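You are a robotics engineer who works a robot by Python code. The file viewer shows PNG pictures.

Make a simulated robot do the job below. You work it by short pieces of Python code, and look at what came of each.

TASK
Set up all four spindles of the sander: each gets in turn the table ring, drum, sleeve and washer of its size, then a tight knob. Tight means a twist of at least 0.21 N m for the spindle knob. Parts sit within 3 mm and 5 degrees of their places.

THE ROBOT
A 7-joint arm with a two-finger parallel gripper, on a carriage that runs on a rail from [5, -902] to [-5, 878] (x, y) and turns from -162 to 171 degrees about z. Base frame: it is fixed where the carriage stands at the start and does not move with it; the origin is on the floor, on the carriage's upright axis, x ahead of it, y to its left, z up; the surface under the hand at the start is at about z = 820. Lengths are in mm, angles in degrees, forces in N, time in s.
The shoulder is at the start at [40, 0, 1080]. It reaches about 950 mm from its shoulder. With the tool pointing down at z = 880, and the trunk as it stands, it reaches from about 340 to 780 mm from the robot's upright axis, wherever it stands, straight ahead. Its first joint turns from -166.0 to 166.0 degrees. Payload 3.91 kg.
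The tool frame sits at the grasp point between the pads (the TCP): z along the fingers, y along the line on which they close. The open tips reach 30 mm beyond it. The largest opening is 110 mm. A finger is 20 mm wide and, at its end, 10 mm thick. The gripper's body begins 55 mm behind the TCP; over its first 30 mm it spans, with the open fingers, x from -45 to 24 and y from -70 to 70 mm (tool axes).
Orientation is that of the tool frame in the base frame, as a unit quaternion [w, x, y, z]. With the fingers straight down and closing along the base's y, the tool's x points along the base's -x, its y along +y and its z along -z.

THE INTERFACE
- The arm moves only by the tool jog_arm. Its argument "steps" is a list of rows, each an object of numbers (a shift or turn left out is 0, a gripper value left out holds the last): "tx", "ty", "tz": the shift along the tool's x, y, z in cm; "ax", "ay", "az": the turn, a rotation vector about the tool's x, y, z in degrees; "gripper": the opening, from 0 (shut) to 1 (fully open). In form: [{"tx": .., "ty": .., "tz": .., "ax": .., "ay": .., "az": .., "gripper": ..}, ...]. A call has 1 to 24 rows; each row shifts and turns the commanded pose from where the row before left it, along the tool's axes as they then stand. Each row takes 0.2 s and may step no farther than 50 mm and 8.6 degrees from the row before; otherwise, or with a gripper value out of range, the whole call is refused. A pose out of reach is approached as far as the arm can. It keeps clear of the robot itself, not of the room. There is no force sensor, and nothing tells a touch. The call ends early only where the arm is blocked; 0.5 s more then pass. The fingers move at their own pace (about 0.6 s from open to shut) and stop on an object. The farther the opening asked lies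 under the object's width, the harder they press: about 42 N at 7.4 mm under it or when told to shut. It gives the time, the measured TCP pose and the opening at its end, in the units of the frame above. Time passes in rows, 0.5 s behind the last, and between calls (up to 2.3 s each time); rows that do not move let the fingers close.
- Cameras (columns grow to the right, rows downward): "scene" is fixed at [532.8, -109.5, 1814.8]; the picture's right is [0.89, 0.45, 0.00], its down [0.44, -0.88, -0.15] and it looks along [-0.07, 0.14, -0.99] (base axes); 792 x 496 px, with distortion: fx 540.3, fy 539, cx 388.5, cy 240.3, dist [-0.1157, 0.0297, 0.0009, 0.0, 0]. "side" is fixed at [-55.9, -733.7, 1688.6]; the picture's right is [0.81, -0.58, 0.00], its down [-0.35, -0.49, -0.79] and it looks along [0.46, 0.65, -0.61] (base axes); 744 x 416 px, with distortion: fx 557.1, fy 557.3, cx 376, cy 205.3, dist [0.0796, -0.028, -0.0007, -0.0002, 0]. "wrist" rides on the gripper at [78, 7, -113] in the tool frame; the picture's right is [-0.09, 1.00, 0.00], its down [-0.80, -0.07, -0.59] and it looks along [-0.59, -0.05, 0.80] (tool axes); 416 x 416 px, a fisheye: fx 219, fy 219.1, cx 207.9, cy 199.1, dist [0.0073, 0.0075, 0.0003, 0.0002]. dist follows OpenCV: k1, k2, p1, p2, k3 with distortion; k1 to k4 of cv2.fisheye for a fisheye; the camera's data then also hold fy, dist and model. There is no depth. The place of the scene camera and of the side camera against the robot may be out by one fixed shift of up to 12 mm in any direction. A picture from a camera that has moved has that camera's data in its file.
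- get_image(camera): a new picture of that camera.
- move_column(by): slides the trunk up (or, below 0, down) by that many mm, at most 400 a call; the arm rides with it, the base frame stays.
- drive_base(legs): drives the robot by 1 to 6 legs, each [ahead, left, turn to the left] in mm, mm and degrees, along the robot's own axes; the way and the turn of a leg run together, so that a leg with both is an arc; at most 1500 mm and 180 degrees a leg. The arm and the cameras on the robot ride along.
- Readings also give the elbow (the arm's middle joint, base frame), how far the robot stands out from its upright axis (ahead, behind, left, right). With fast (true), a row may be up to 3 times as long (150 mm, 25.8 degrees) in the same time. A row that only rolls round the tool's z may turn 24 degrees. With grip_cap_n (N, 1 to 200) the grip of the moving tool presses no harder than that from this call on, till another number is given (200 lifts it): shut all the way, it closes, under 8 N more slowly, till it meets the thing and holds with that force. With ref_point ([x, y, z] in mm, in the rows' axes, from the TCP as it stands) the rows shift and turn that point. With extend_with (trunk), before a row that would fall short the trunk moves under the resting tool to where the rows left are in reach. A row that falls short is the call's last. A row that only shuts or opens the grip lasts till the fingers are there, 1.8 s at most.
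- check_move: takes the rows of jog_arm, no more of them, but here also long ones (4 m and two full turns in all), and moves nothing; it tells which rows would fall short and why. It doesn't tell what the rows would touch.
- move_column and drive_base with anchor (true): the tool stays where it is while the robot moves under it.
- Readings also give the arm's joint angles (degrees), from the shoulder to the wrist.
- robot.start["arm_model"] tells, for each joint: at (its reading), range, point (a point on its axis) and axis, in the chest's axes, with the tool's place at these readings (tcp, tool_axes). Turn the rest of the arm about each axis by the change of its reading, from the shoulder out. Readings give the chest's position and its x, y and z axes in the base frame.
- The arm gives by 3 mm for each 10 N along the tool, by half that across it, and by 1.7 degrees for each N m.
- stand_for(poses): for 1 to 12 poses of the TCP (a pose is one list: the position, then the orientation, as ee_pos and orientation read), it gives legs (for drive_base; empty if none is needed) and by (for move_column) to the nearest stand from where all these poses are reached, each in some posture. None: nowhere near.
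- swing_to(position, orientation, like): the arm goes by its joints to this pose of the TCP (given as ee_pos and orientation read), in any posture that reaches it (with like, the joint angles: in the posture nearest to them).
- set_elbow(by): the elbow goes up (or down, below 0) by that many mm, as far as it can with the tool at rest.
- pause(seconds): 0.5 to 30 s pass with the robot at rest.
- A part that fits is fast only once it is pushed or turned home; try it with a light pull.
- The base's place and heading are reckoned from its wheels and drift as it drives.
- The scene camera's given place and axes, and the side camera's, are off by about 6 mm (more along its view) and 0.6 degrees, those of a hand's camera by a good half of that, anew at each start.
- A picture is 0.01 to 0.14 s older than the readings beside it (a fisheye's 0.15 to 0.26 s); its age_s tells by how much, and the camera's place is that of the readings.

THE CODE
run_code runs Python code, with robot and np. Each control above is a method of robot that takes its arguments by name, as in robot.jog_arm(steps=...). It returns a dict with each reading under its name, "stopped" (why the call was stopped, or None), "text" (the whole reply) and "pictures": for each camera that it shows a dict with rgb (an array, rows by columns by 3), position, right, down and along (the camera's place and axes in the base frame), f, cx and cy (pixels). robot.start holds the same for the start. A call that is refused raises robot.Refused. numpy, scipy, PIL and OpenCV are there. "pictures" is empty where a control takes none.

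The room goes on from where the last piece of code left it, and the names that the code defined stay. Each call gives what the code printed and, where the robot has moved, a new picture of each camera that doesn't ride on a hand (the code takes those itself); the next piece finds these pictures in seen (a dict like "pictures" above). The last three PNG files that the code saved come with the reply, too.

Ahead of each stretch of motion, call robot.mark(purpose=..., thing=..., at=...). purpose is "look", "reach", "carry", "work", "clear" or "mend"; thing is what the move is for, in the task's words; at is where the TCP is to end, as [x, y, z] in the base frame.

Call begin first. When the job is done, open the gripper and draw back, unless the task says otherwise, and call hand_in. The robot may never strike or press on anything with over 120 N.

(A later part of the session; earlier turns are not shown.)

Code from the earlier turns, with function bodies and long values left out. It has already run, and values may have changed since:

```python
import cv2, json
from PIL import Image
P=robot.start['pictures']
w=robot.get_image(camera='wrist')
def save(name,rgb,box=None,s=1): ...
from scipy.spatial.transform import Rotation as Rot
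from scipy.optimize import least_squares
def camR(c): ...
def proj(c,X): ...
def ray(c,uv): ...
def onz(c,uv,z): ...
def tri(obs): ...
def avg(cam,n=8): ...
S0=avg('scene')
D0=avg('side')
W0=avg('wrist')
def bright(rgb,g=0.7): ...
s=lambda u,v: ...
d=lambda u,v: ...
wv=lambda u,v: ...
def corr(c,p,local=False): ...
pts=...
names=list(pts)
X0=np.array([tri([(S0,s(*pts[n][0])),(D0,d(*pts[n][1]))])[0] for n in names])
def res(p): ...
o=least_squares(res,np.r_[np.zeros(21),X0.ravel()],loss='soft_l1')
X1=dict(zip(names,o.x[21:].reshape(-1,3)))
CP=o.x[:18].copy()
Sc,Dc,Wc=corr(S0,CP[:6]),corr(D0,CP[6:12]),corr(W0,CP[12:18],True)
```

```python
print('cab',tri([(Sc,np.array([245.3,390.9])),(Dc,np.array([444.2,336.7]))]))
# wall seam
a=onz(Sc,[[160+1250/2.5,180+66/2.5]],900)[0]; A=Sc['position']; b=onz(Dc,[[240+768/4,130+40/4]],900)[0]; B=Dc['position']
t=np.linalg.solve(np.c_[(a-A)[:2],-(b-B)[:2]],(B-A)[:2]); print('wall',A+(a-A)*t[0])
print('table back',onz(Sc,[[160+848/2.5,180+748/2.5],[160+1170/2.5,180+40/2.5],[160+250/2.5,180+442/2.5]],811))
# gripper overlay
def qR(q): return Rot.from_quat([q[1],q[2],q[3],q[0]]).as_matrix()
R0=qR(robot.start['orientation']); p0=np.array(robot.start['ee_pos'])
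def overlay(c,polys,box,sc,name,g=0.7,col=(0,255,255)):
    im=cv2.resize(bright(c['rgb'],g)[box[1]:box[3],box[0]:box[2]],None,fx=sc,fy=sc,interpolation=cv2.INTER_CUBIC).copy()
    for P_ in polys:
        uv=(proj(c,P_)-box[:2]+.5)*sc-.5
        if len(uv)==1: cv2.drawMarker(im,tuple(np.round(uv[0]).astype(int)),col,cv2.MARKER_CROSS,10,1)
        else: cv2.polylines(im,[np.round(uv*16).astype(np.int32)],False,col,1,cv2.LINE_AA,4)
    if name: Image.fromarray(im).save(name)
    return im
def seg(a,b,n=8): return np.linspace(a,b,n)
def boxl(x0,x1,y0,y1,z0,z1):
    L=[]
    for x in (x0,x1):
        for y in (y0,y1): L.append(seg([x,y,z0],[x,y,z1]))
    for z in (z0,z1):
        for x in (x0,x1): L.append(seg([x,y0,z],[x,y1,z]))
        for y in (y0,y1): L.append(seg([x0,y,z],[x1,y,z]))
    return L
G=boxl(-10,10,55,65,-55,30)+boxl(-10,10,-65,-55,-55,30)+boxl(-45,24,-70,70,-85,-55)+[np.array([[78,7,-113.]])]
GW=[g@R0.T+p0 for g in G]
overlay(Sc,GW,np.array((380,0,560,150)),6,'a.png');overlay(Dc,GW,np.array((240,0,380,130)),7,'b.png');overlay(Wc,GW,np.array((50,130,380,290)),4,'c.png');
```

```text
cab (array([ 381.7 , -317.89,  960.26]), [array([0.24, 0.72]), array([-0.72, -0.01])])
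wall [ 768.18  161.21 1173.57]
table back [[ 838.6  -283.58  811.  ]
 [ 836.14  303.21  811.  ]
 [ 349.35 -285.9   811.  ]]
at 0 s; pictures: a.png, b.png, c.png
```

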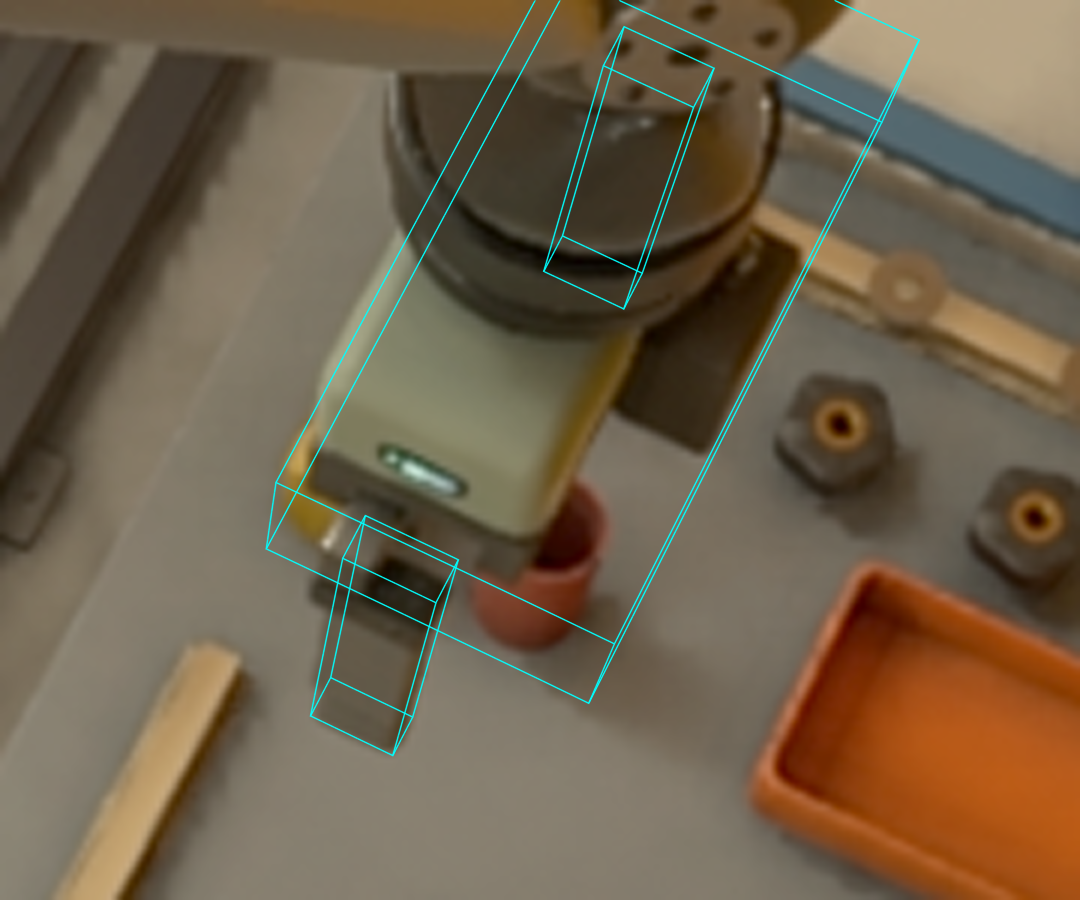

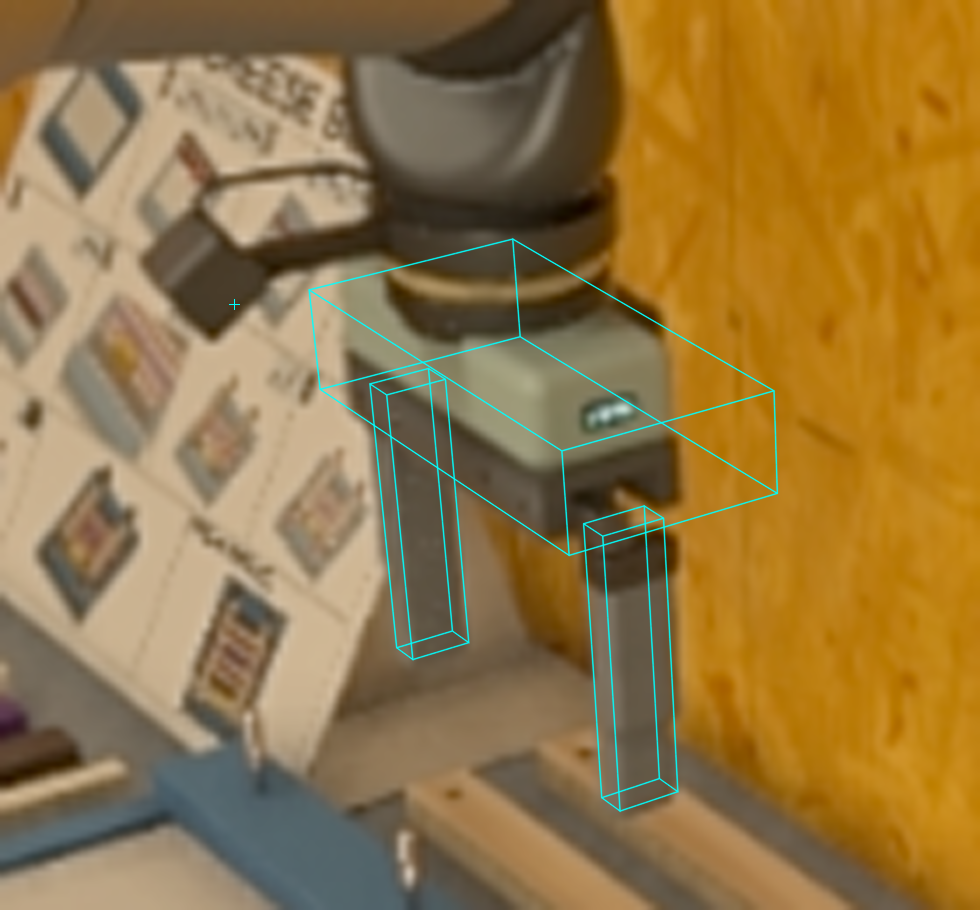

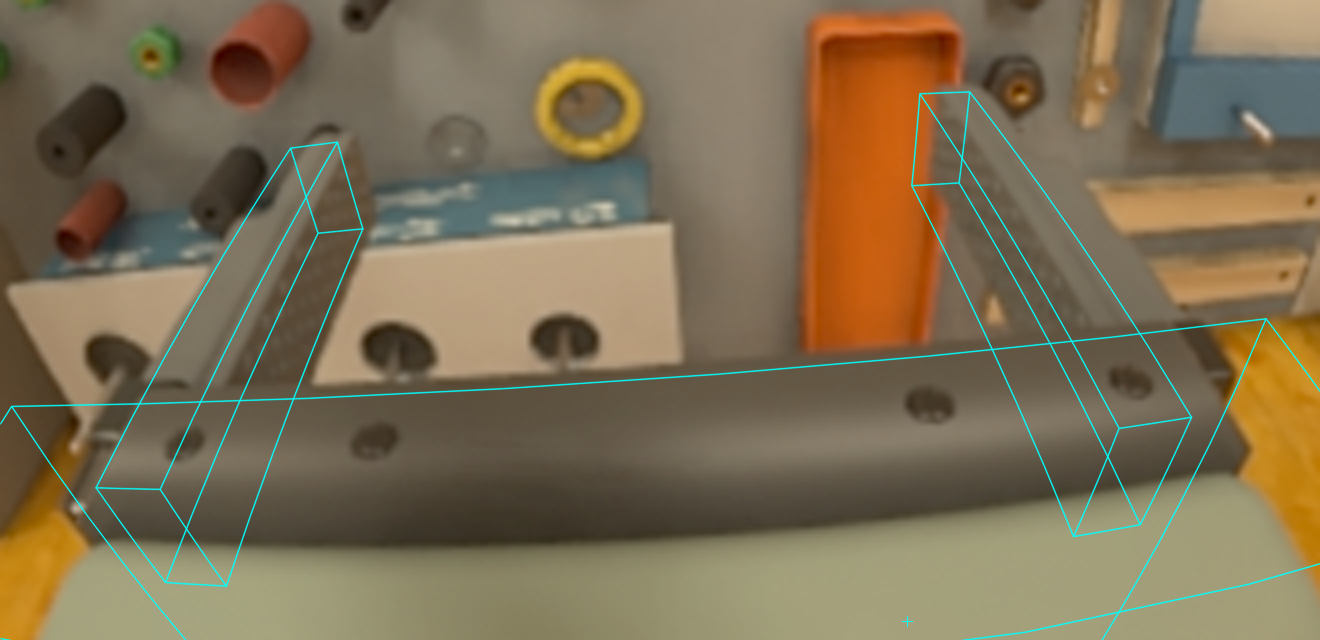

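```python
from scipy.ndimage import map_coordinates, gaussian_filter1d
import copy
Rm=camR(W0)@R0            # rows: camera axes in the tool frame (nominal)
u_,_,vt_=np.linalg.svd(Rm); Rm=u_@vt_
tm=R0.T@(W0['position']-p0)
print(Rm,tm)
PAR={};PRI={}
def par(n,v,sd=None,mu=None):
    PAR[n]=float(v); PRI[n]=(float(v if mu is None else mu),sd if sd else 50.)
ax6=['tx','ty','tz','rx','ry','rz']
for i,a in enumerate(ax6):
    par('scene.'+a,CP[i],8 if i<3 else .5,0); par('side.'+a,CP[6+i],8 if i<3 else .5,0); par('wrist.'+a,CP[12+i],2.5 if i<3 else .35,0)
IM={}
def addimg(name,c,cam):
    c=dict(c); c['cam']=cam; c['name']=name
    u,_,vt=np.linalg.svd(camR(c)); c['right'],c['down'],c['along']=u@vt
    if cam=='wrist':
        c['Rt']=camR(c).T@Rm; c['pt']=c['position']-c['Rt']@tm
        for i,a in enumerate(ax6): par(name+'.'+a,0,.45 if i<3 else .1)
    c['lin']=c['rgb'].astype(float)
    IM[name]=c; return c
def toolpose(name,P=None):
    P=P or PAR; c=IM[name]; e=np.array([P[name+'.'+a] for a in ax6])
    return c['pt']+e[:3], Rot.from_rotvec(np.radians(e[3:])).as_matrix()@c['Rt']
def getcam(name,frame='w',P=None):
    P=P or PAR; c=IM[name]; m=np.array([P[c['cam']+'.'+a] for a in ax6])
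    if c['cam']!='wrist': return corr(c,m)
    k=dict(c); k['position']=tm; k['right'],k['down'],k['along']=Rm
    k=corr(k,m,True)
    if frame=='w':
        p,R=toolpose(name,P); k['position']=p+R@k['position']; k['right'],k['down'],k['along']=camR(k)@R.T
    elif frame=='t':   # tool frame flipped so that z is up: (X,Y,Z)=(-x,y,-z)
        F=np.diag([-1.,1,-1]); k['position']=F@k['position']; k['right'],k['down'],k['along']=camR(k)@F
    return k
def camdeps(name,frame):
    c=IM[name]; L=[c['cam']+'.'+a for a in ax6]
    if c['cam']=='wrist' and frame=='w': L+=[name+'.'+a for a in ax6]
    return L
def ev(e,P):
    if isinstance(e,str): return -P[e[1:]] if e[0]=='-' else P[e]
    if isinstance(e,(tuple,list)): return sum(ev(x,P) for x in e)
    return e
def edeps(e):
    if isinstance(e,str): return [e.lstrip('-')]
    if isinstance(e,(tuple,list)): return sum([edeps(x) for x in e],[])
    return []
def fcam(f,P):
    c=getcam(f['img'],f['frame'],P)
    if f.get('tilt'):   # object tilted about a pivot: move the camera the other way
        ta,tb,pz=[ev(e,P) for e in f['tilt']]
        Q=Rot.from_rotvec(np.radians([ta,tb,0])).as_matrix(); o=np.array([ev(f['x'],P),ev(f['y'],P),pz])
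        c['position']=o+Q.T@(c['position']-o); c['right'],c['down'],c['along']=camR(c)@Q
    return c
def fmm(f,P,loc=None):
    c=fcam(f,P); r=(f['loc'] if loc is None else loc)@camR(c); o=c['position']
    x,y,rad=ev(f['x'],P),ev(f['y'],P),ev(f['r'],P)
    if f['kind']=='circ':
        t=(ev(f['z'],P)-o[2])/r[:,2]
        return np.hypot(o[0]+r[:,0]*t-x,o[1]+r[:,1]*t-y)-rad
    if f['kind']=='sil':
        return np.abs((x-o[0])*r[:,1]-(y-o[1])*r[:,0])/np.hypot(r[:,0],r[:,1])-rad
    if f['kind']=='line':   # 3D line through (x,y,z) with direction dir
        n=np.cross(f['dir'],r); n/=np.linalg.norm(n,axis=1)[:,None]
        return n@(np.array([x,y,ev(f['z'],P)])-o)
def locray(c,uv): return ray(c,uv)@camR(c).T
def fmodel(f,P=None):
    P=P or PAR; c=fcam(f,P); x,y,r=ev(f['x'],P),ev(f['y'],P),ev(f['r'],P); o=c['position']
    a0=np.arctan2(o[1]-y,o[0]-x)   # angle 0 faces the camera
    if f['kind']=='circ':
        z=ev(f['z'],P); rp=np.linalg.norm(np.diff(proj(c,[[x,y,z],[x-r*np.sin(a0),y+r*np.cos(a0),z]]),axis=0))
        a=np.concatenate([np.radians(np.arange(lo,hi,min(20,max(4,np.degrees(1.2/rp))))) for lo,hi in f['arc']])+a0
        X=np.c_[x+r*np.cos(a),y+r*np.sin(a),np.full(len(a),z)]; T=np.c_[-np.sin(a),np.cos(a),0*a]; N=np.c_[np.cos(a),np.sin(a),0*a]
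    elif f['kind']=='sil':
        D=np.hypot(o[0]-x,o[1]-y); h=np.arccos(min(r/D,1)); z0,z1=ev(f['z0'],P),ev(f['z1'],P)
        n=int(np.clip(np.linalg.norm(np.diff(proj(c,[[x,y,z0],[x,y,z1]]),axis=0))/1.2,2,30))
        a=np.concatenate([np.full(n,a0+sg*h) for sg in f.get('sides',(1,-1))]); zz=np.tile(np.linspace(z0,z1,n),len(a)//n)
        X=np.c_[x+r*np.cos(a),y+r*np.sin(a),zz]; T=np.tile([0,0,1.],(len(a),1)); N=np.c_[np.cos(a),np.sin(a),0*a]
    else:
        t=np.linspace(f['t0'],f['t1'],f.get('n',20)); X=np.array([x,y,ev(f['z'],P)])+t[:,None]*np.array(f['dir'],float); T=np.tile(f['dir'],(len(t),1)).astype(float); N=np.tile(f['nrm'],(len(t),1)).astype(float)
    uv=proj(c,X); t=proj(c,X+T*.05)-uv; t/=np.linalg.norm(t,axis=1)[:,None]; n=np.c_[-t[:,1],t[:,0]]
    n*=np.sign(np.sum(n*(proj(c,X+N*.05)-uv),1))[:,None]
    return uv,n,X
CH={'lum':[.33,.34,.33],'yel':[.6,.4,-1],'red':[1,-1,0],'grn':[-1,1,0],'R':[1,0,0],'B':[0,0,1]}
def detect(f,w=2.0,thr=2.0):
    uv,n,X=fmodel(f); c=IM[f['img']]; H,W=c['rgb'].shape[:2]
    ok=(uv[:,0]>4)&(uv[:,0]<W-5)&(uv[:,1]>4)&(uv[:,1]<H-5)
    if f.get('mask') is not None: ok&=f['mask'](uv,X)
    uv,n=uv[ok],n[ok]
    if len(uv)==0: f['uv']=np.zeros((0,2)); return f
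    ss=np.arange(-w-1,w+1.01,.1); Q=uv[:,None,:]+ss[None,:,None]*n[:,None,:]
    pr=np.stack([map_coordinates(c['lin'][:,:,k],[Q[...,1],Q[...,0]],order=3,mode='nearest') for k in range(3)],-1)
    g=gaussian_filter1d(pr,4,axis=1,order=1,mode='nearest')*10
    ch=f.get('ch')
    if ch is None: m=np.linalg.norm(g,axis=2)/1.7
    else: m=-(g@np.array(CH[ch[1:]]))*(1 if ch[0]=='+' else -1)   # '+': larger inside
    mm=m.copy(); mm[:,:10]=-1e9; mm[:,-10:]=-1e9
    j=mm.argmax(1); I=np.arange(len(j))
    ok=(j>10)&(j<len(ss)-11)&(m[I,j]>thr)
    a,b,cc=m[I,j-1],m[I,j],m[I,j+1]; off=ss[j]+.1*.5*(a-cc)/np.minimum(a-2*b+cc,-1e-9)
    f['uv']=(uv+off[:,None]*n)[ok]; n=n[ok]
    if ok.sum()==0: return f
    f['loc']=locray(c,f['uv'])
    f['sc']=.1/np.maximum(np.abs(fmm(f,PAR,locray(c,f['uv']+.1*n))-fmm(f,PAR)),1e-4)
    return f
def fdeps(f):
    L=camdeps(f['img'],f['frame'])
    for k in ('x','y','z','r','tilt'):
        if k in f and f[k] is not None: L=L+edeps(f[k])
    return list(dict.fromkeys(L))
def fres(f,P): return fmm(f,P)*f['sc']
EXTRA=[]   # (deps, fn)
def solve(FS,free=None,it=4,extra=True):
    FS=[f for f in FS if len(f['uv'])>2]
    EX=EXTRA if extra else []
    ns=list(dict.fromkeys(sum([fdeps(f) for f in FS],[])+sum([list(e[0]) for e in EX],[])))
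    if free is not None: ns=[n for n in ns if free(n)]
    ix={n:i for i,n in enumerate(ns)}
    for _ in range(it):
        Hh=np.zeros((len(ns),)*2); g=np.zeros(len(ns))
        for n in ns:
            mu,sd=PRI[n]; Hh[ix[n],ix[n]]+=1/sd**2; g[ix[n]]+=(PAR[n]-mu)/sd**2
        def acc(dp,fn,wf):
            dp=[n for n in dp if n in ix]
            if not dp: return
            r=fn(PAR); J=np.zeros((len(r),len(dp)))
            for k,n in enumerate(dp):
                v=PAR[n]; PAR[n]=v+1e-3; J[:,k]=(fn(PAR)-r)/1e-3; PAR[n]=v
            w=wf(r); ii=[ix[n] for n in dp]
            Hh[np.ix_(ii,ii)]+=J.T@(J*w[:,None]); g[ii]+=J.T@(w*r)
        for f in FS:
            acc(fdeps(f),lambda P:fres(f,P),lambda r:1/(1+(r/.35)**2)/f.get('sd',.3)**2*min(1,12/len(r)))
        for dp,fn in EX: acc(dp,fn,lambda r:1/(1+(r/3)**2))
        dx=-np.linalg.solve(Hh,g)
        for n in ns: PAR[n]+=dx[ix[n]]
    C=np.linalg.inv(Hh)
    return {n:np.sqrt(C[ix[n],ix[n]]) for n in ns}
def circ(img,o,z,r,arc=((0,360),),ch=None,frame='w',**k): return dict(img=img,kind='circ',x=o+'.x',y=o+'.y',z=z,r=r,arc=arc,ch=ch,frame=frame,o=o,**k)
def sil(img,o,z0,z1,r,ch=None,frame='w',**k): return dict(img=img,kind='sil',x=o+'.x',y=o+'.y',z0=z0,z1=z1,r=r,ch=ch,frame=frame,o=o,**k)
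def show(img,FS,box,sc,name,g=.7):
    c=IM[img]; box=np.array(box)
    im=cv2.resize(bright(c['rgb'],g)[box[1]:box[3],box[0]:box[2]],None,fx=sc,fy=sc,interpolation=cv2.INTER_CUBIC).copy()
    for f in FS:
        if f['img']!=img: continue
        for p in (fmodel(f)[0]-box[:2]+.5)*sc-.5: cv2.circle(im,tuple(np.round(p*16).astype(int)),16,(0,255,255),-1,cv2.LINE_AA,4)
        for p in (f.get('uv',np.zeros((0,2)))-box[:2]+.5)*sc-.5: cv2.circle(im,tuple(np.round(p*16).astype(int)),12,(255,0,255),-1,cv2.LINE_AA,4)
    if name: Image.fromarray(im).save(name)
    return im
addimg('S0',S0,'scene');addimg('D0',D0,'side');addimg('W0',W0,'wrist')
SZ=[19,25,32,38]
par('zt',811);par('zs',899.7);par('hr',11);par('hd',60);par('hs',60);par('hw',3.5);par('hk',23);par('ztip',975);par('zf',890);par('rsp',4);par('rb',4.5)
X1['d25']=tri([(Sc,s(741,596)),(Dc,d(735,373))])[0]; X1['w32']=onz(Sc,s(848,295),814.5)[0]
X1['s32']=tri([(Dc,d(233,197)),(Wc,wv(1057,275))])[0]
for n in X1:
    if n[0] in 'dswrhk': par(n+'.x',X1[n][0]);par(n+'.y',X1[n][1])
for z,ro in zip(SZ,(21,24,27.5,30.5)):
    par(f'ro{z}',ro);par(f'ri{z}',ro-9);par(f'rh{z}',ro+.3);par(f'rd{z}',z/2);par(f'so{z}',z/2+2);par(f'si{z}',z/2+.3);par(f'rw{z}',z/2)
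par('rkb',8);par('rkh',4.3)
NEAR=((-70,70),);FAR=((110,250),);FAR2=((95,265),);ALL=((0,360),)
def F_ring(i,z,top=True):
    o=f'r{z}'
    return [circ(i,o,('zt','hr'),f'ro{z}',FAR2,'+yel'),circ(i,o,'zt',f'ro{z}',NEAR,'+yel'),circ(i,o,('zt','hr'),f'ri{z}',NEAR,'-yel'),circ(i,o,'zt',f'ri{z}',((130,230),),'-yel')]
def F_drum(i,z):
    o=f'd{z}'
    return [circ(i,o,('zt','hd'),f'rd{z}',FAR2,'-lum'),circ(i,o,'zt',f'rd{z}',NEAR,'-lum'),sil(i,o,('zt',5),('zt','hd',-5),f'rd{z}','-lum'),circ(i,o,('zt','hd'),'rb',ALL,'-lum',sd=.4)]
def F_slv(i,z):
    o=f's{z}'
    return [circ(i,o,('zt','hs'),f'so{z}',FAR2,'+red'),circ(i,o,'zt',f'so{z}',NEAR,'+red'),sil(i,o,('zt',5),('zt','hs',-5),f'so{z}','+red')]
def F_wash(i,z):
    o=f'w{z}'
    return [circ(i,o,('zt','hw'),f'rw{z}',FAR2),circ(i,o,'zt',f'rw{z}',NEAR)]
def F_hole(i,z): return [circ(i,f'h{z}','zs',f'rh{z}',ALL if i[0]=='S' else ((-85,-15),(15,85)),'-lum')]
def F_knob(i,k): return [circ(i,k,('zt','hk'),'rkb',ALL,'+red',sd=.5),circ(i,k,('zt','hk'),'rkh',ALL,'-R',sd=.5)]
FS=[]
for z in SZ:
    for i in ('S0','D0','W0'):
        if not(i=='D0' and z==25) and z!=38: FS+=F_ring(i,z)
        if not(i=='W0' and z in(25,)) and not (i=='D0' and z in (25,32)): FS+=F_drum(i,z)
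        if not(i=='S0' and z in (32,25)) : FS+=F_slv(i,z)
        if z!=32 and i!='W0': FS+=F_wash(i,z)
        if not(i=='W0' and z>30): FS+=F_hole(i,z)
for k in ('k1','k2','k3','k4'):
    for i in ('S0','D0','W0'): FS+=F_knob(i,k)
for z in (25,32): FS+=[sil('D0',f'd{z}',('zt',3),('zt',30),f'rd{z}','-lum'),circ('D0',f'd{z}','zt',f'rd{z}',NEAR,'-lum')]
for w_ in (2,1.5,1.2):
    for f in FS: detect(f,w_)
    sd=solve(FS,it=2)
def pp(sd,pred=lambda n:True): print(', '.join(f'{n}={PAR[n]:.2f}({sd[n]:.2f})' for n in sorted(sd) if pred(n)))
pp(sd)
show('S0',FS,(280,130,620,460),4,'a.png');show('D0',FS,(240,130,570,380),4,'b.png');show('W0',FS,(10,30,340,250),4,'c.png');
```

```text
[[-0.09  1.   -0.  ]
 [-0.8  -0.07 -0.6 ]
 [-0.59 -0.05  0.8 ]] [  79.43    6.6  -113.74]
W0.rx=0.03(0.10), W0.ry=-0.03(0.10), W0.rz=0.01(0.10), W0.tx=-0.01(0.45), W0.ty=-0.06(0.45), W0.tz=0.06(0.45), d19.x=519.77(2.54), d19.y=67.25(2.39), d25.x=613.90(2.86), d25.y=8.60(2.56), d32.x=623.84(2.93), d32.y=-52.47(2.69), d38.x=567.85(2.83), d38.y=-143.16(2.90), h19.x=710.05(3.24), h19.y=148.03(2.66), h25.x=710.46(3.24), h25.y=49.57(2.66), h32.x=710.69(3.28), h32.y=-49.09(2.81), h38.x=711.17(3.37), h38.y=-147.48(3.10), hd=55.42(0.42), hk=19.29(0.26), hr=7.16(0.25), hs=57.41(0.44), hw=1.91(0.30), k1.x=533.47(2.67), k1.y=-79.66(2.67), k2.x=472.96(2.63), k2.y=-152.12(2.87), k3.x=417.16(2.67), k3.y=-219.51(3.13), k4.x=513.92(2.80), k4.y=-211.61(3.14), r19.x=403.45(2.45), r19.y=-70.69(2.58), r25.x=507.31(2.54), r25.y=187.08(2.45), r32.x=454.69(2.44), r32.y=-1.47(2.43), rb=3.98(0.10), rd19=9.07(0.10), rd25=12.07(0.12), rd32=15.59(0.14), rd38=18.53(0.14), rh19=19.94(0.19), rh25=23.00(0.21), rh32=26.38(0.22), rh38=29.38(0.24), ri19=12.18(0.13), ri25=15.27(0.14), ri32=18.65(0.16), rkb=7.88(0.11), rkh=3.56(0.11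), ro19=19.53(0.16), ro25=22.53(0.18), ro32=26.04(0.19), rw19=9.34(0.13), rw25=11.74(0.13), rw38=19.00(0.19), s19.x=482.08(2.46), s19.y=123.40(2.36), s25.x=632.62(3.09), s25.y=-167.35(3.06), s32.x=471.91(2.59), s32.y=329.87(2.84), s38.x=540.13(2.62), s38.y=-3.83(2.49), scene.rx=-0.80(0.10), scene.ry=-0.06(0.11), scene.rz=0.33(0.22), scene.tx=-3.22(3.15), scene.ty=5.05(3.09), scene.tz=-6.16(3.78), side.rx=0.21(0.05), side.ry=-0.32(0.07), side.rz=-0.46(0.22), side.tx=7.09(4.86), side.ty=12.50(6.12), side.tz=-14.13(3.36), so19=11.57(0.11), so25=14.07(0.15), so32=17.86(0.16), so38=20.93(0.16), w19.x=468.00(2.56), w19.y=-103.18(2.70), w25.x=423.40(2.56), w25.y=-152.21(2.85), w38.x=626.02(2.89), w38.y=88.66(2.52), wrist.rx=0.36(0.13), wrist.ry=-0.24(0.17), wrist.rz=-0.13(0.19), wrist.tx=-1.78(2.35), wrist.ty=1.06(2.30), wrist.tz=-1.62(2.32), zs=915.66(3.78), zt=828.20(4.25)
at 0 s; pictures: a.png, b.png, c.png
```

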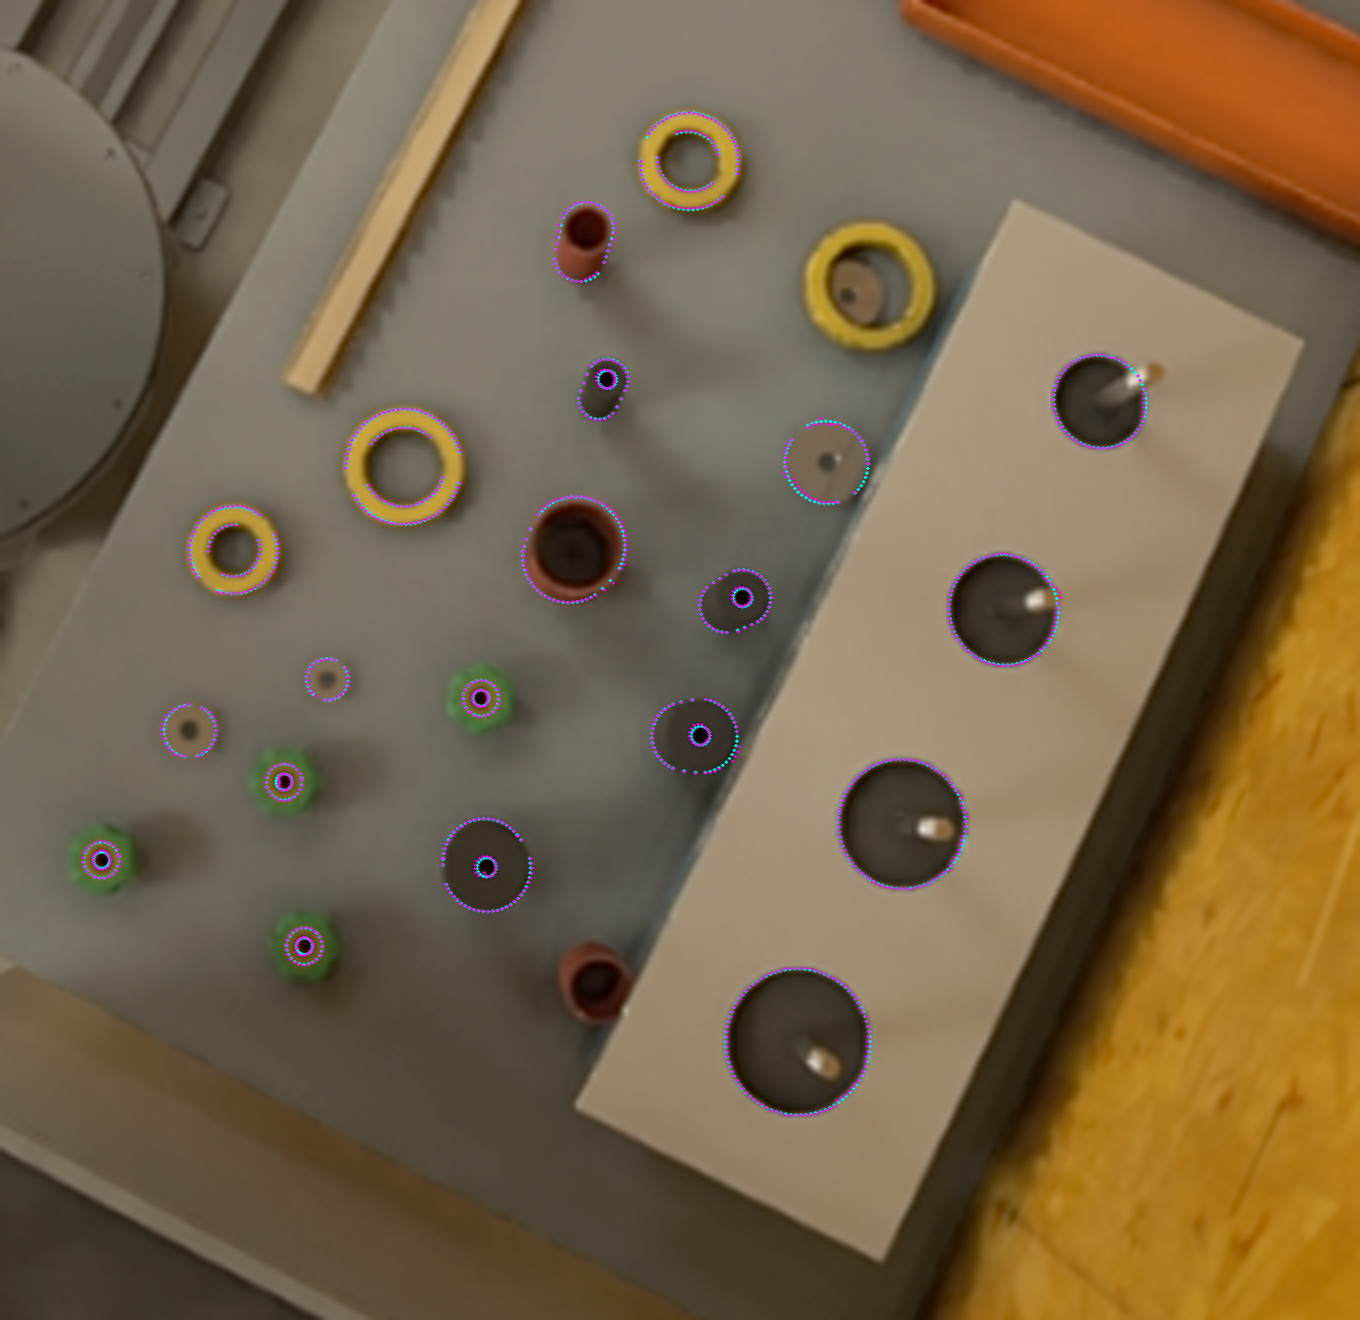

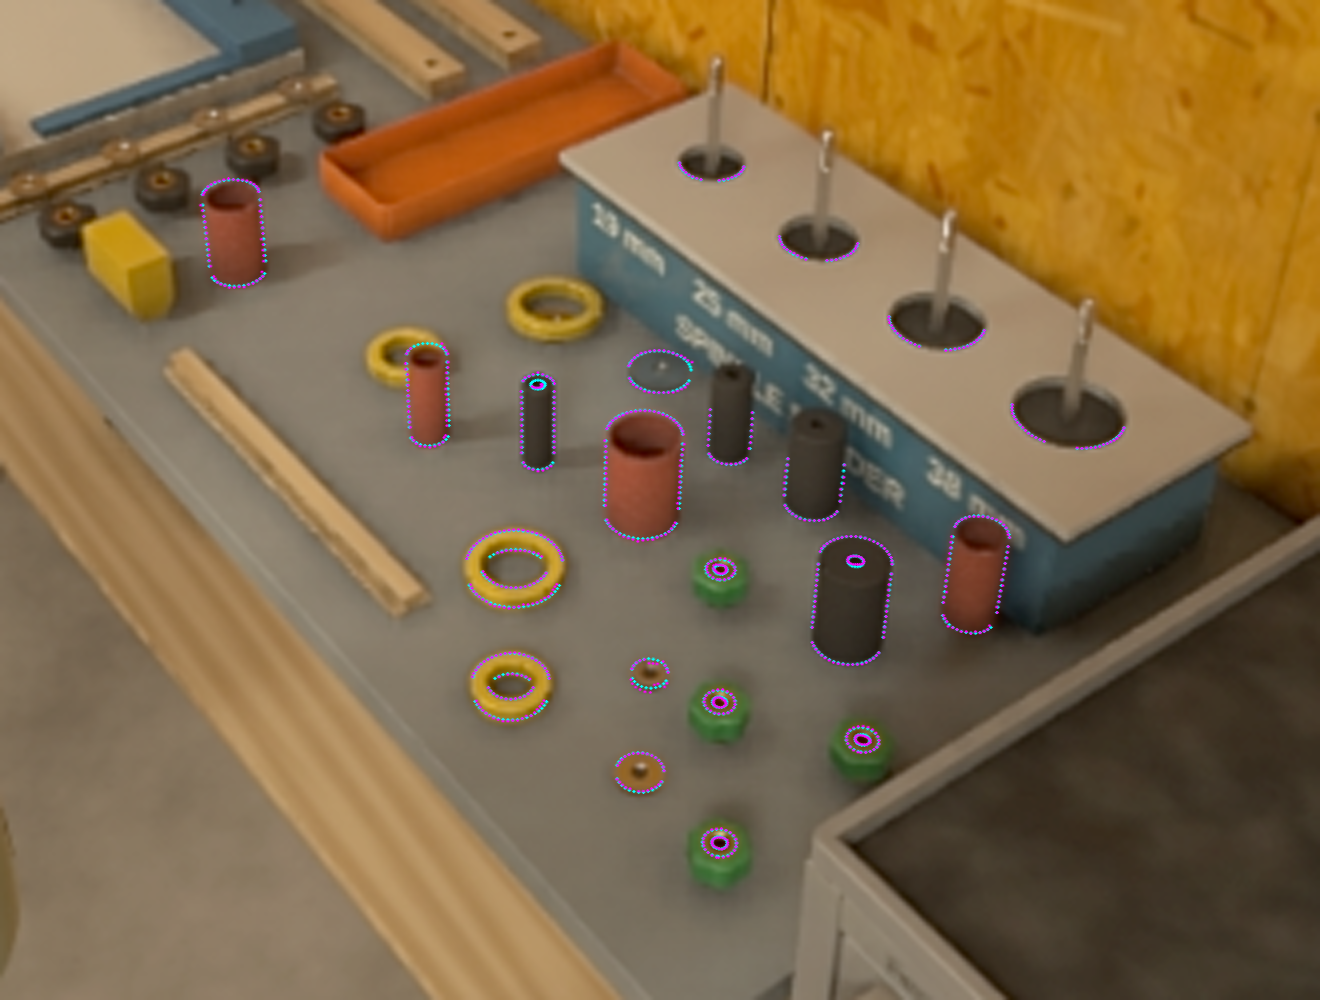

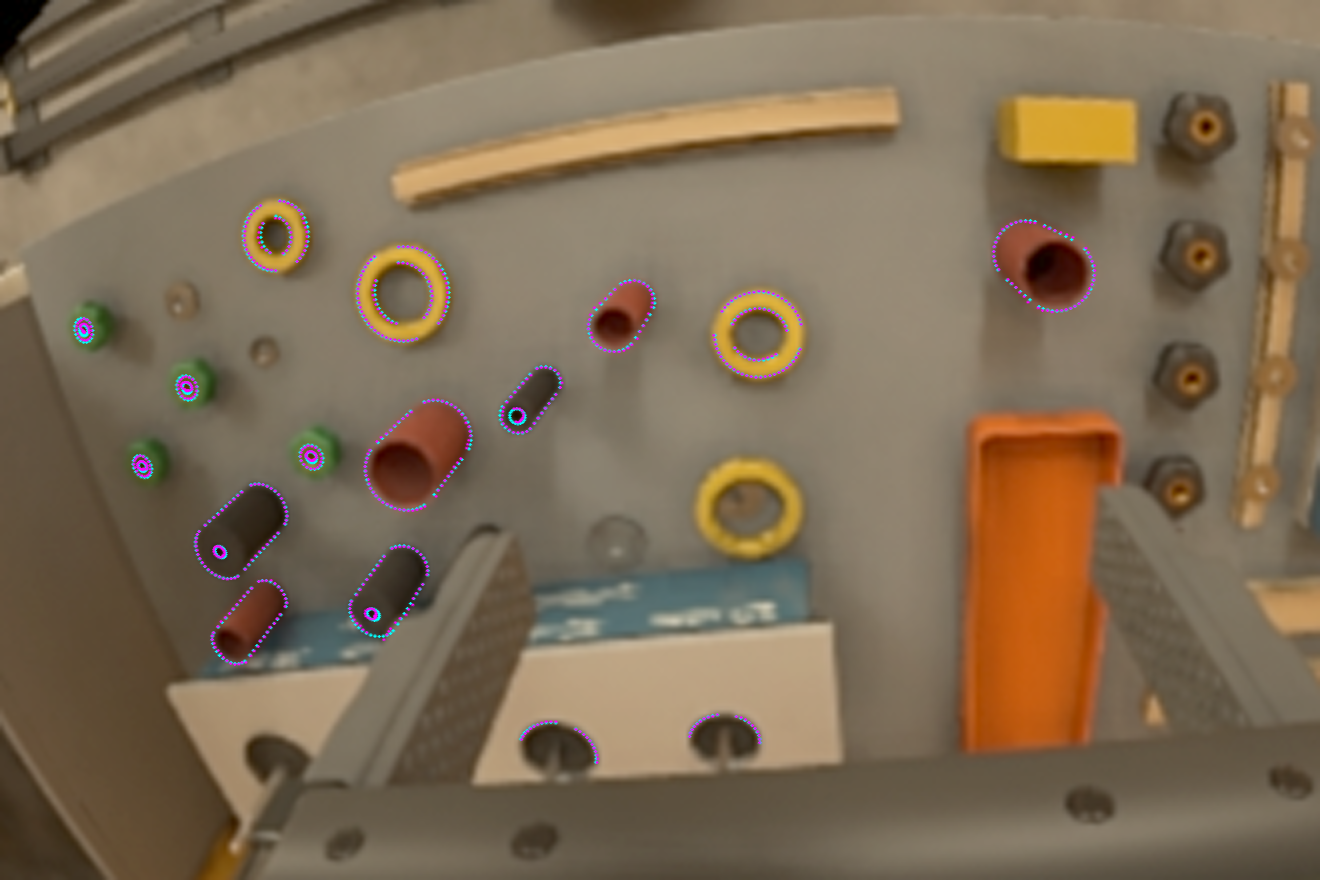

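```python
from scipy.spatial.transform import Slerp
# residuals in pixels: normalise by the distance so that the scale has no bias
def fdist(f,P):
    c=fcam(f,P); z=ev(f['z'],P) if 'z' in f else ev(f['z0'],P)
    return np.linalg.norm(np.array([ev(f['x'],P),ev(f['y'],P),z])-c['position'])
_detect=detect
def detect(f,w=2.0,thr=2.0):
    _detect(f,w,thr); f['d0']=fdist(f,PAR); return f
def fres(f,P): return fmm(f,P)*f['sc']*f['d0']/fdist(f,P)
for f in FS: detect(f,1.2)
sd=solve(FS,it=3); pp(sd,lambda n:'.' not in n or n[:3] in('r19','h19'))
RD=np.diag([-1.,1,-1])
def ori(yaw=0,tilt=0):   # tilt>0: the hand leans back toward its camera side
    return Rot.from_euler('z',yaw,degrees=True).as_matrix()@Rot.from_euler('y',-tilt,degrees=True).as_matrix()@RD
CMD={'p':np.array([472.0,208.2,1170.0]),'R':RD.copy(),'g':110.}
LOG=[]
def rows_for(poses):
    p,R=CMD['p'],CMD['R']; rows=[]
    for q,Q,g in poses:
        t=R.T@(q-p)/10; a=np.degrees(Rot.from_matrix(R.T@Q).as_rotvec())
        r=dict(tx=t[0],ty=t[1],tz=t[2],ax=a[0],ay=a[1],az=a[2]); r={k:round(float(v),5) for k,v in r.items()}
        if g is not None: r['gripper']=float(np.clip(g/110,0,1))
        rows.append(r); p,R=q,Q
    return rows
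def send(poses,quiet=False,**kw):
    global LAST
    for k in range(0,len(poses),24):
        ch=poses[k:k+24]
        LAST=r=robot.jog_arm(steps=rows_for(ch),**kw)
        CMD['p'],CMD['R']=ch[-1][0].copy(),ch[-1][1].copy()
        for c in ch:
            if c[2] is not None: CMD['g']=c[2]
        e=np.array(r['ee_pos'])-CMD['p']; er=np.degrees(Rot.from_matrix(qR(r['orientation'])@CMD['R'].T).as_rotvec())
        LOG.append((CMD['p'].copy(),CMD['R'].copy(),r))
        if not quiet or r['stopped']: print('t',r['t'],'cmd',CMD['p'],'err',e,er,'w',r['gripper_width'],'j',r['joint angles'],'STOP '+str(r['stopped']) if r['stopped'] else '')
        if r['stopped']: print(r['text']); raise RuntimeError('stopped')
    return r
def plan(wps,v=42,blend=45,vend=8,vstart=14,wmax=7.5):
    # wps: (p,R or None,g or None); corners are rounded, the pace eases in and out
    Pp=[CMD['p']]+[np.array(w[0],float) for w in wps]; Rr=[CMD['R']]; Gg=[CMD['g']]
    for w in wps:
        Rr.append(w[1] if len(w)>1 and w[1] is not None else Rr[-1]); Gg.append(w[2] if len(w)>2 and w[2] is not None else Gg[-1])
    Pp=np.array(Pp); n=len(Pp)-1; L=np.maximum(np.linalg.norm(np.diff(Pp,axis=0),axis=1),1e-6)
    U=np.linspace(0,n,n*300+1); X=np.stack([np.interp(U,np.arange(n+1),Pp[:,k]) for k in range(3)],1)
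    bl=blend if np.ndim(blend) else [blend]*n
    for i in range(1,n):
        a=min(bl[i-1]/L[i-1],.5 if i>1 else .9); b=min(bl[i-1]/L[i],.5 if i<n-1 else .9)
        if a<=0: continue
        m=(U>=i-a)&(U<=i+b); t=np.where(U[m]<i,.5*(U[m]-i+a)/a,.5+.5*(U[m]-i)/b)[:,None]
        A=Pp[i]+(Pp[i-1]-Pp[i])*a; B=Pp[i]+(Pp[i+1]-Pp[i])*b
        X[m]=(1-t)**2*A+2*t*(1-t)*Pp[i]+t*t*B
    RR=Slerp(np.arange(n+1),Rot.from_matrix(Rr))(U); G=np.interp(U,np.arange(n+1),Gg)
    ds=np.linalg.norm(np.diff(X,axis=0),axis=1); da=np.degrees((RR[:-1].inv()*RR[1:]).magnitude())
    S=np.r_[0,np.cumsum(ds)]; Sm=(S[1:]+S[:-1])/2
    vv=np.minimum(v,np.minimum(np.sqrt(vstart**2+22*Sm),np.sqrt(vend**2+16*(S[-1]-Sm))))
    T=np.r_[0,np.cumsum(np.maximum(ds/vv,da/wmax)+1e-9)]; N=max(1,int(np.ceil(T[-1])))
    out=[]; sl=Slerp(U,RR); same=all(g==Gg[0] for g in Gg)
    for t in np.linspace(0,T[-1],N+1)[1:]:
        u=min(np.interp(t,T,U),n); out.append((np.array([np.interp(u,U,X[:,k]) for k in range(3)]),sl(u).as_matrix(),None if same else float(np.interp(u,U,G))))
    return out
def go(wps,quiet=False,kw={},**k): return send(plan(wps,**k),quiet,**kw)
NW=[0]
def snap(n=4):
    NW[0]+=1; name=f'W{NW[0]}'; c=addimg(name,avg('wrist',n),'wrist'); c['cmd']=(CMD['p'].copy(),CMD['R'].copy()); c['w']=LAST['gripper_width']; c['ee']=np.array(LAST['ee_pos'])
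    print(name,'camera-derived tcp - cmd',c['pt']-CMD['p'],np.degrees(Rot.from_matrix(c['Rt']@CMD['R'].T).as_rotvec()),'age',c['age_s'])
    return name
def xy(o): return np.array([PAR[o+'.x'],PAR[o+'.y']])
def P3(o,z,dx=0,dy=0): return np.r_[xy(o)+[dx,dy],z]
tgt=P3('r19',905)
ps=plan([(P3('r19',975,8,30),None,70),(tgt,None,62)],blend=70)
print(len(ps)); print(robot.check_move(steps=rows_for(ps))['text'])
robot.mark(purpose='reach',thing='19 mm table ring',at=[float(v) for v in P3('r19',852)])
send(ps); n1=snap()
save('c.png',bright(IM[n1]['rgb']),None,3)
```

```text
h19.x=715.78(3.26), h19.y=148.94(2.67), hd=56.31(0.43), hk=19.56(0.27), hr=7.23(0.26), hs=58.34(0.45), hw=1.91(0.31), r19.x=404.08(2.45), r19.y=-73.42(2.58), rb=4.02(0.11), rd19=9.22(0.10), rd25=12.27(0.12), rd32=15.85(0.14), rd38=18.84(0.14), rh19=20.27(0.19), rh25=23.38(0.21), rh32=26.82(0.23), rh38=29.88(0.24), ri19=12.38(0.13), ri25=15.52(0.15), ri32=18.96(0.16), rkb=8.02(0.11), rkh=3.62(0.11), ro19=19.86(0.16), ro25=22.91(0.18), ro32=26.48(0.20), rw19=9.47(0.13), rw25=11.92(0.13), rw38=19.31(0.19), so19=11.76(0.11), so25=14.31(0.15), so32=18.16(0.16), so38=21.27(0.16), zs=908.62(3.80), zt=819.67(4.27)
13
every row is in reach
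t 3.1 cmd [404.08 -73.42 905.  ] err [-2.68 -0.98 -0.2 ] [ 0.11 -0.23  0.  ] w 62.1 j [23.9, 22.7, 13.7, 132.1, -11.6, 26.0, -0.6] 
W1 camera-derived tcp - cmd [-3.72  0.94 -0.71] [ 0.21  0.03 -0.14] age 0.212
at 3 s; pictures: scene, side, c.png
```

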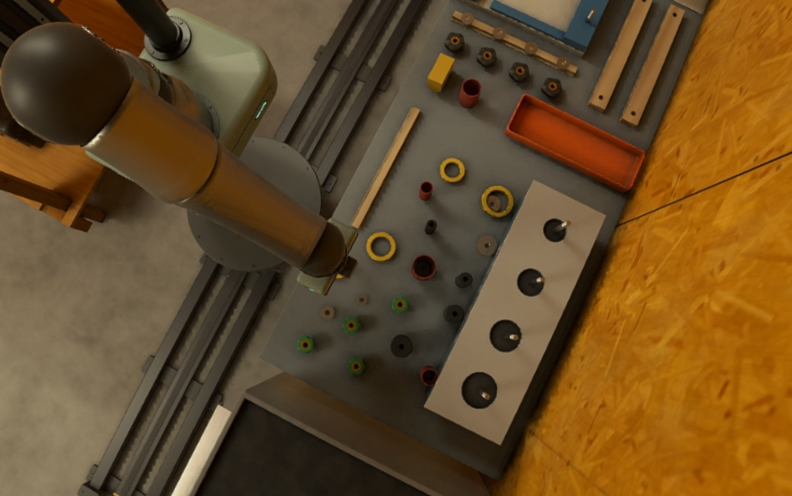

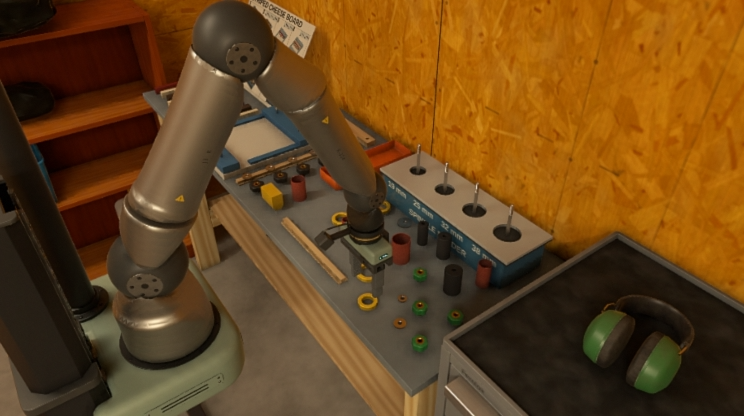

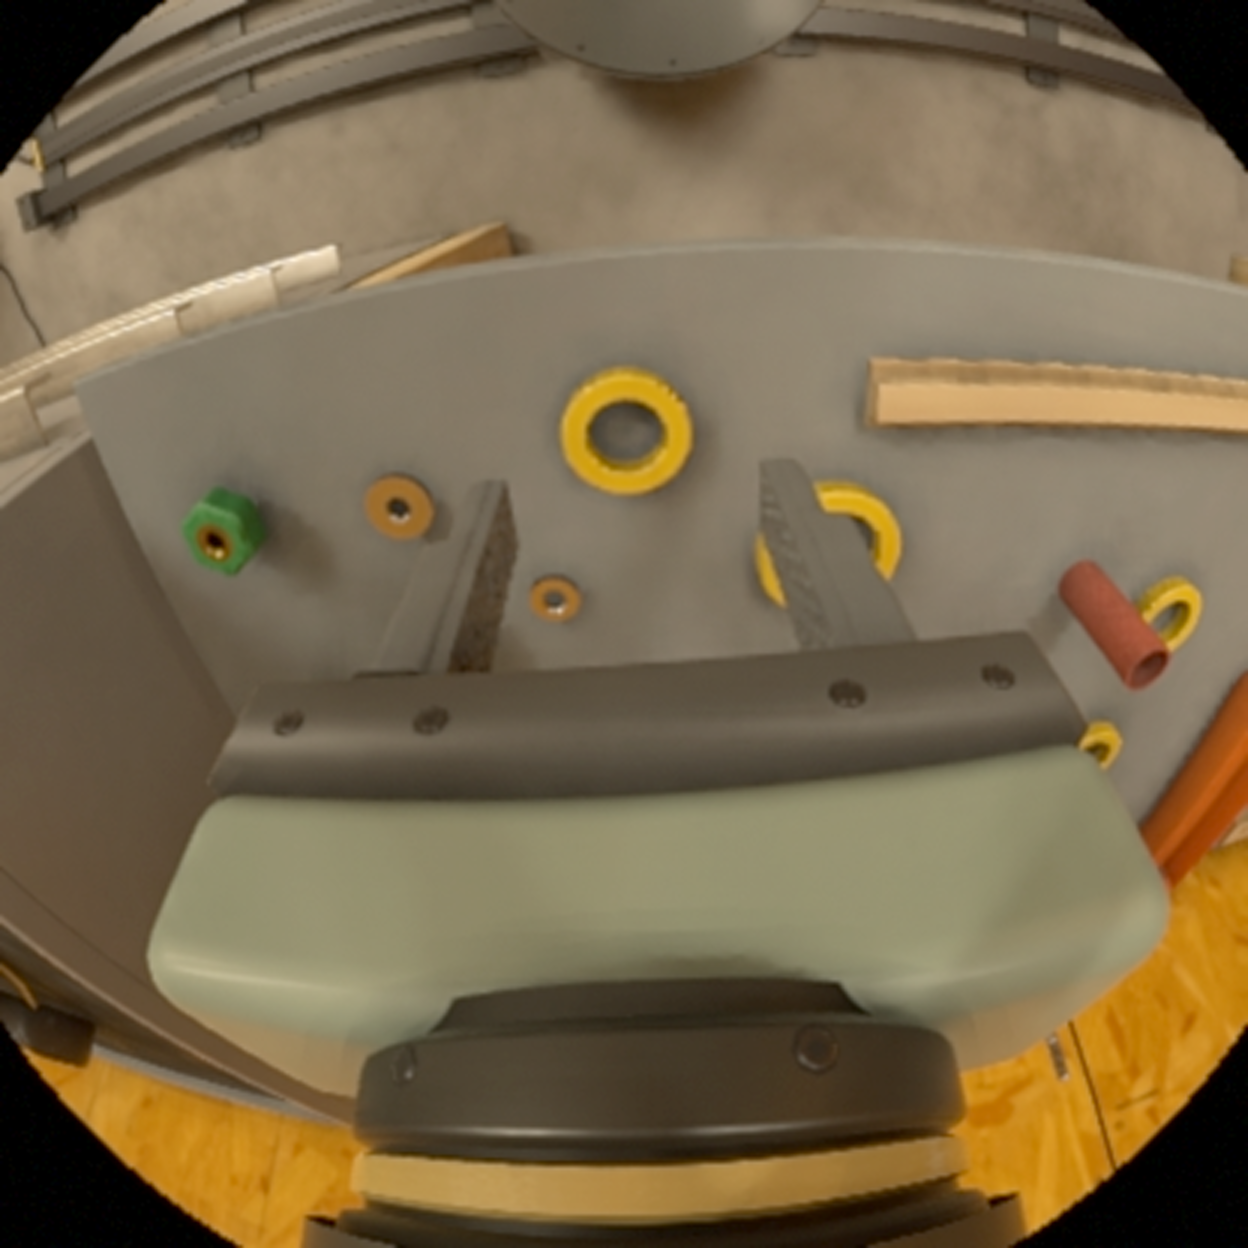

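```python
AM=robot.start['arm_model']
def fk(j,chest=np.array([0,0,1080.])):
    R=np.eye(3); t=np.zeros(3)
    for k in range(7):
        a=np.array(AM['axis'][k]); a=a/np.linalg.norm(a); p=np.array(AM['point'][k]); Q=Rot.from_rotvec(a*np.radians(j[k]-AM['at'][k])).as_matrix()
        t=t+R@(p-Q@p); R=R@Q
    return R@np.array(AM['tcp'])+t+chest, R@np.array(AM['tool_axes']).T
print(LAST['text'])
print(fk(LAST['joint angles']), fk(robot.start['joint angles']))
n2=snap()
r=robot.get_image(camera='wrist'); print(r['text'], r['taken'])
print(np.abs(IM[n1]['lin']-IM[n2]['lin']).mean(), IM[n1]['position'],IM[n2]['position'])
def shift(a,b,box):
    A=cv2.cvtColor(IM[a]['rgb'],cv2.COLOR_RGB2GRAY)[box[1]:box[3],box[0]:box[2]].astype(np.float32);B=cv2.cvtColor(IM[b]['rgb'],cv2.COLOR_RGB2GRAY)[box[1]:box[3],box[0]:box[2]].astype(np.float32)
    return cv2.findTransformECC(A,B,np.eye(2,3,dtype=np.float32),cv2.MOTION_TRANSLATION)[1][:,2]
print(shift(n1,n2,(180,115,240,170)))
save('c.png',bright(avg('wrist',16)['rgb']),(110,110,320,240),6)
```

```text
t: 3.1
ee_pos: [401.4, -74.4, 904.8]
orientation: [0.002, 0.0, 1.0, 0.001]
gripper_width: 62.1
joint angles: [23.9, 22.7, 13.7, 132.1, -11.6, 26.0, -0.6]
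elbow: [206.7, -64.4, 1415.3]
joints allow a turn about the tool's z of: [240.0, -220.0]
trunk travel left (down, up): [-525.0, 65.0]
robot x, y, heading: [-4.1, 1.2, -0.1]
stands out: [448.0, 209.0, 1088.0, 1113.0]
chest position: [0.3, 0.6, 1081.0]
chest axes: [[1.0, 0.0, 0.0], [0.0, 1.0, 0.0], [0.0, 0.0, 1.0]]
(array([402.1 , -74.04, 904.92]), array([[-1.,  0.,  0.],
       [ 0.,  1.,  0.],
       [-0.,  0., -1.]])) (array([ 471.89,  207.78, 1169.82]), array([[-1.,  0., -0.],
       [ 0.,  1.,  0.],
       [ 0.,  0., -1.]]))
W2 camera-derived tcp - cmd [-3.72  0.94 -0.71] [ 0.21  0.03 -0.14] age 0.212
taken 
0.8570790187376726 [ 321.   -66.1 1018.1] [ 321.   -66.1 1018.1]
[-0.01  0.  ]
at 3 s; pictures: c.png
```

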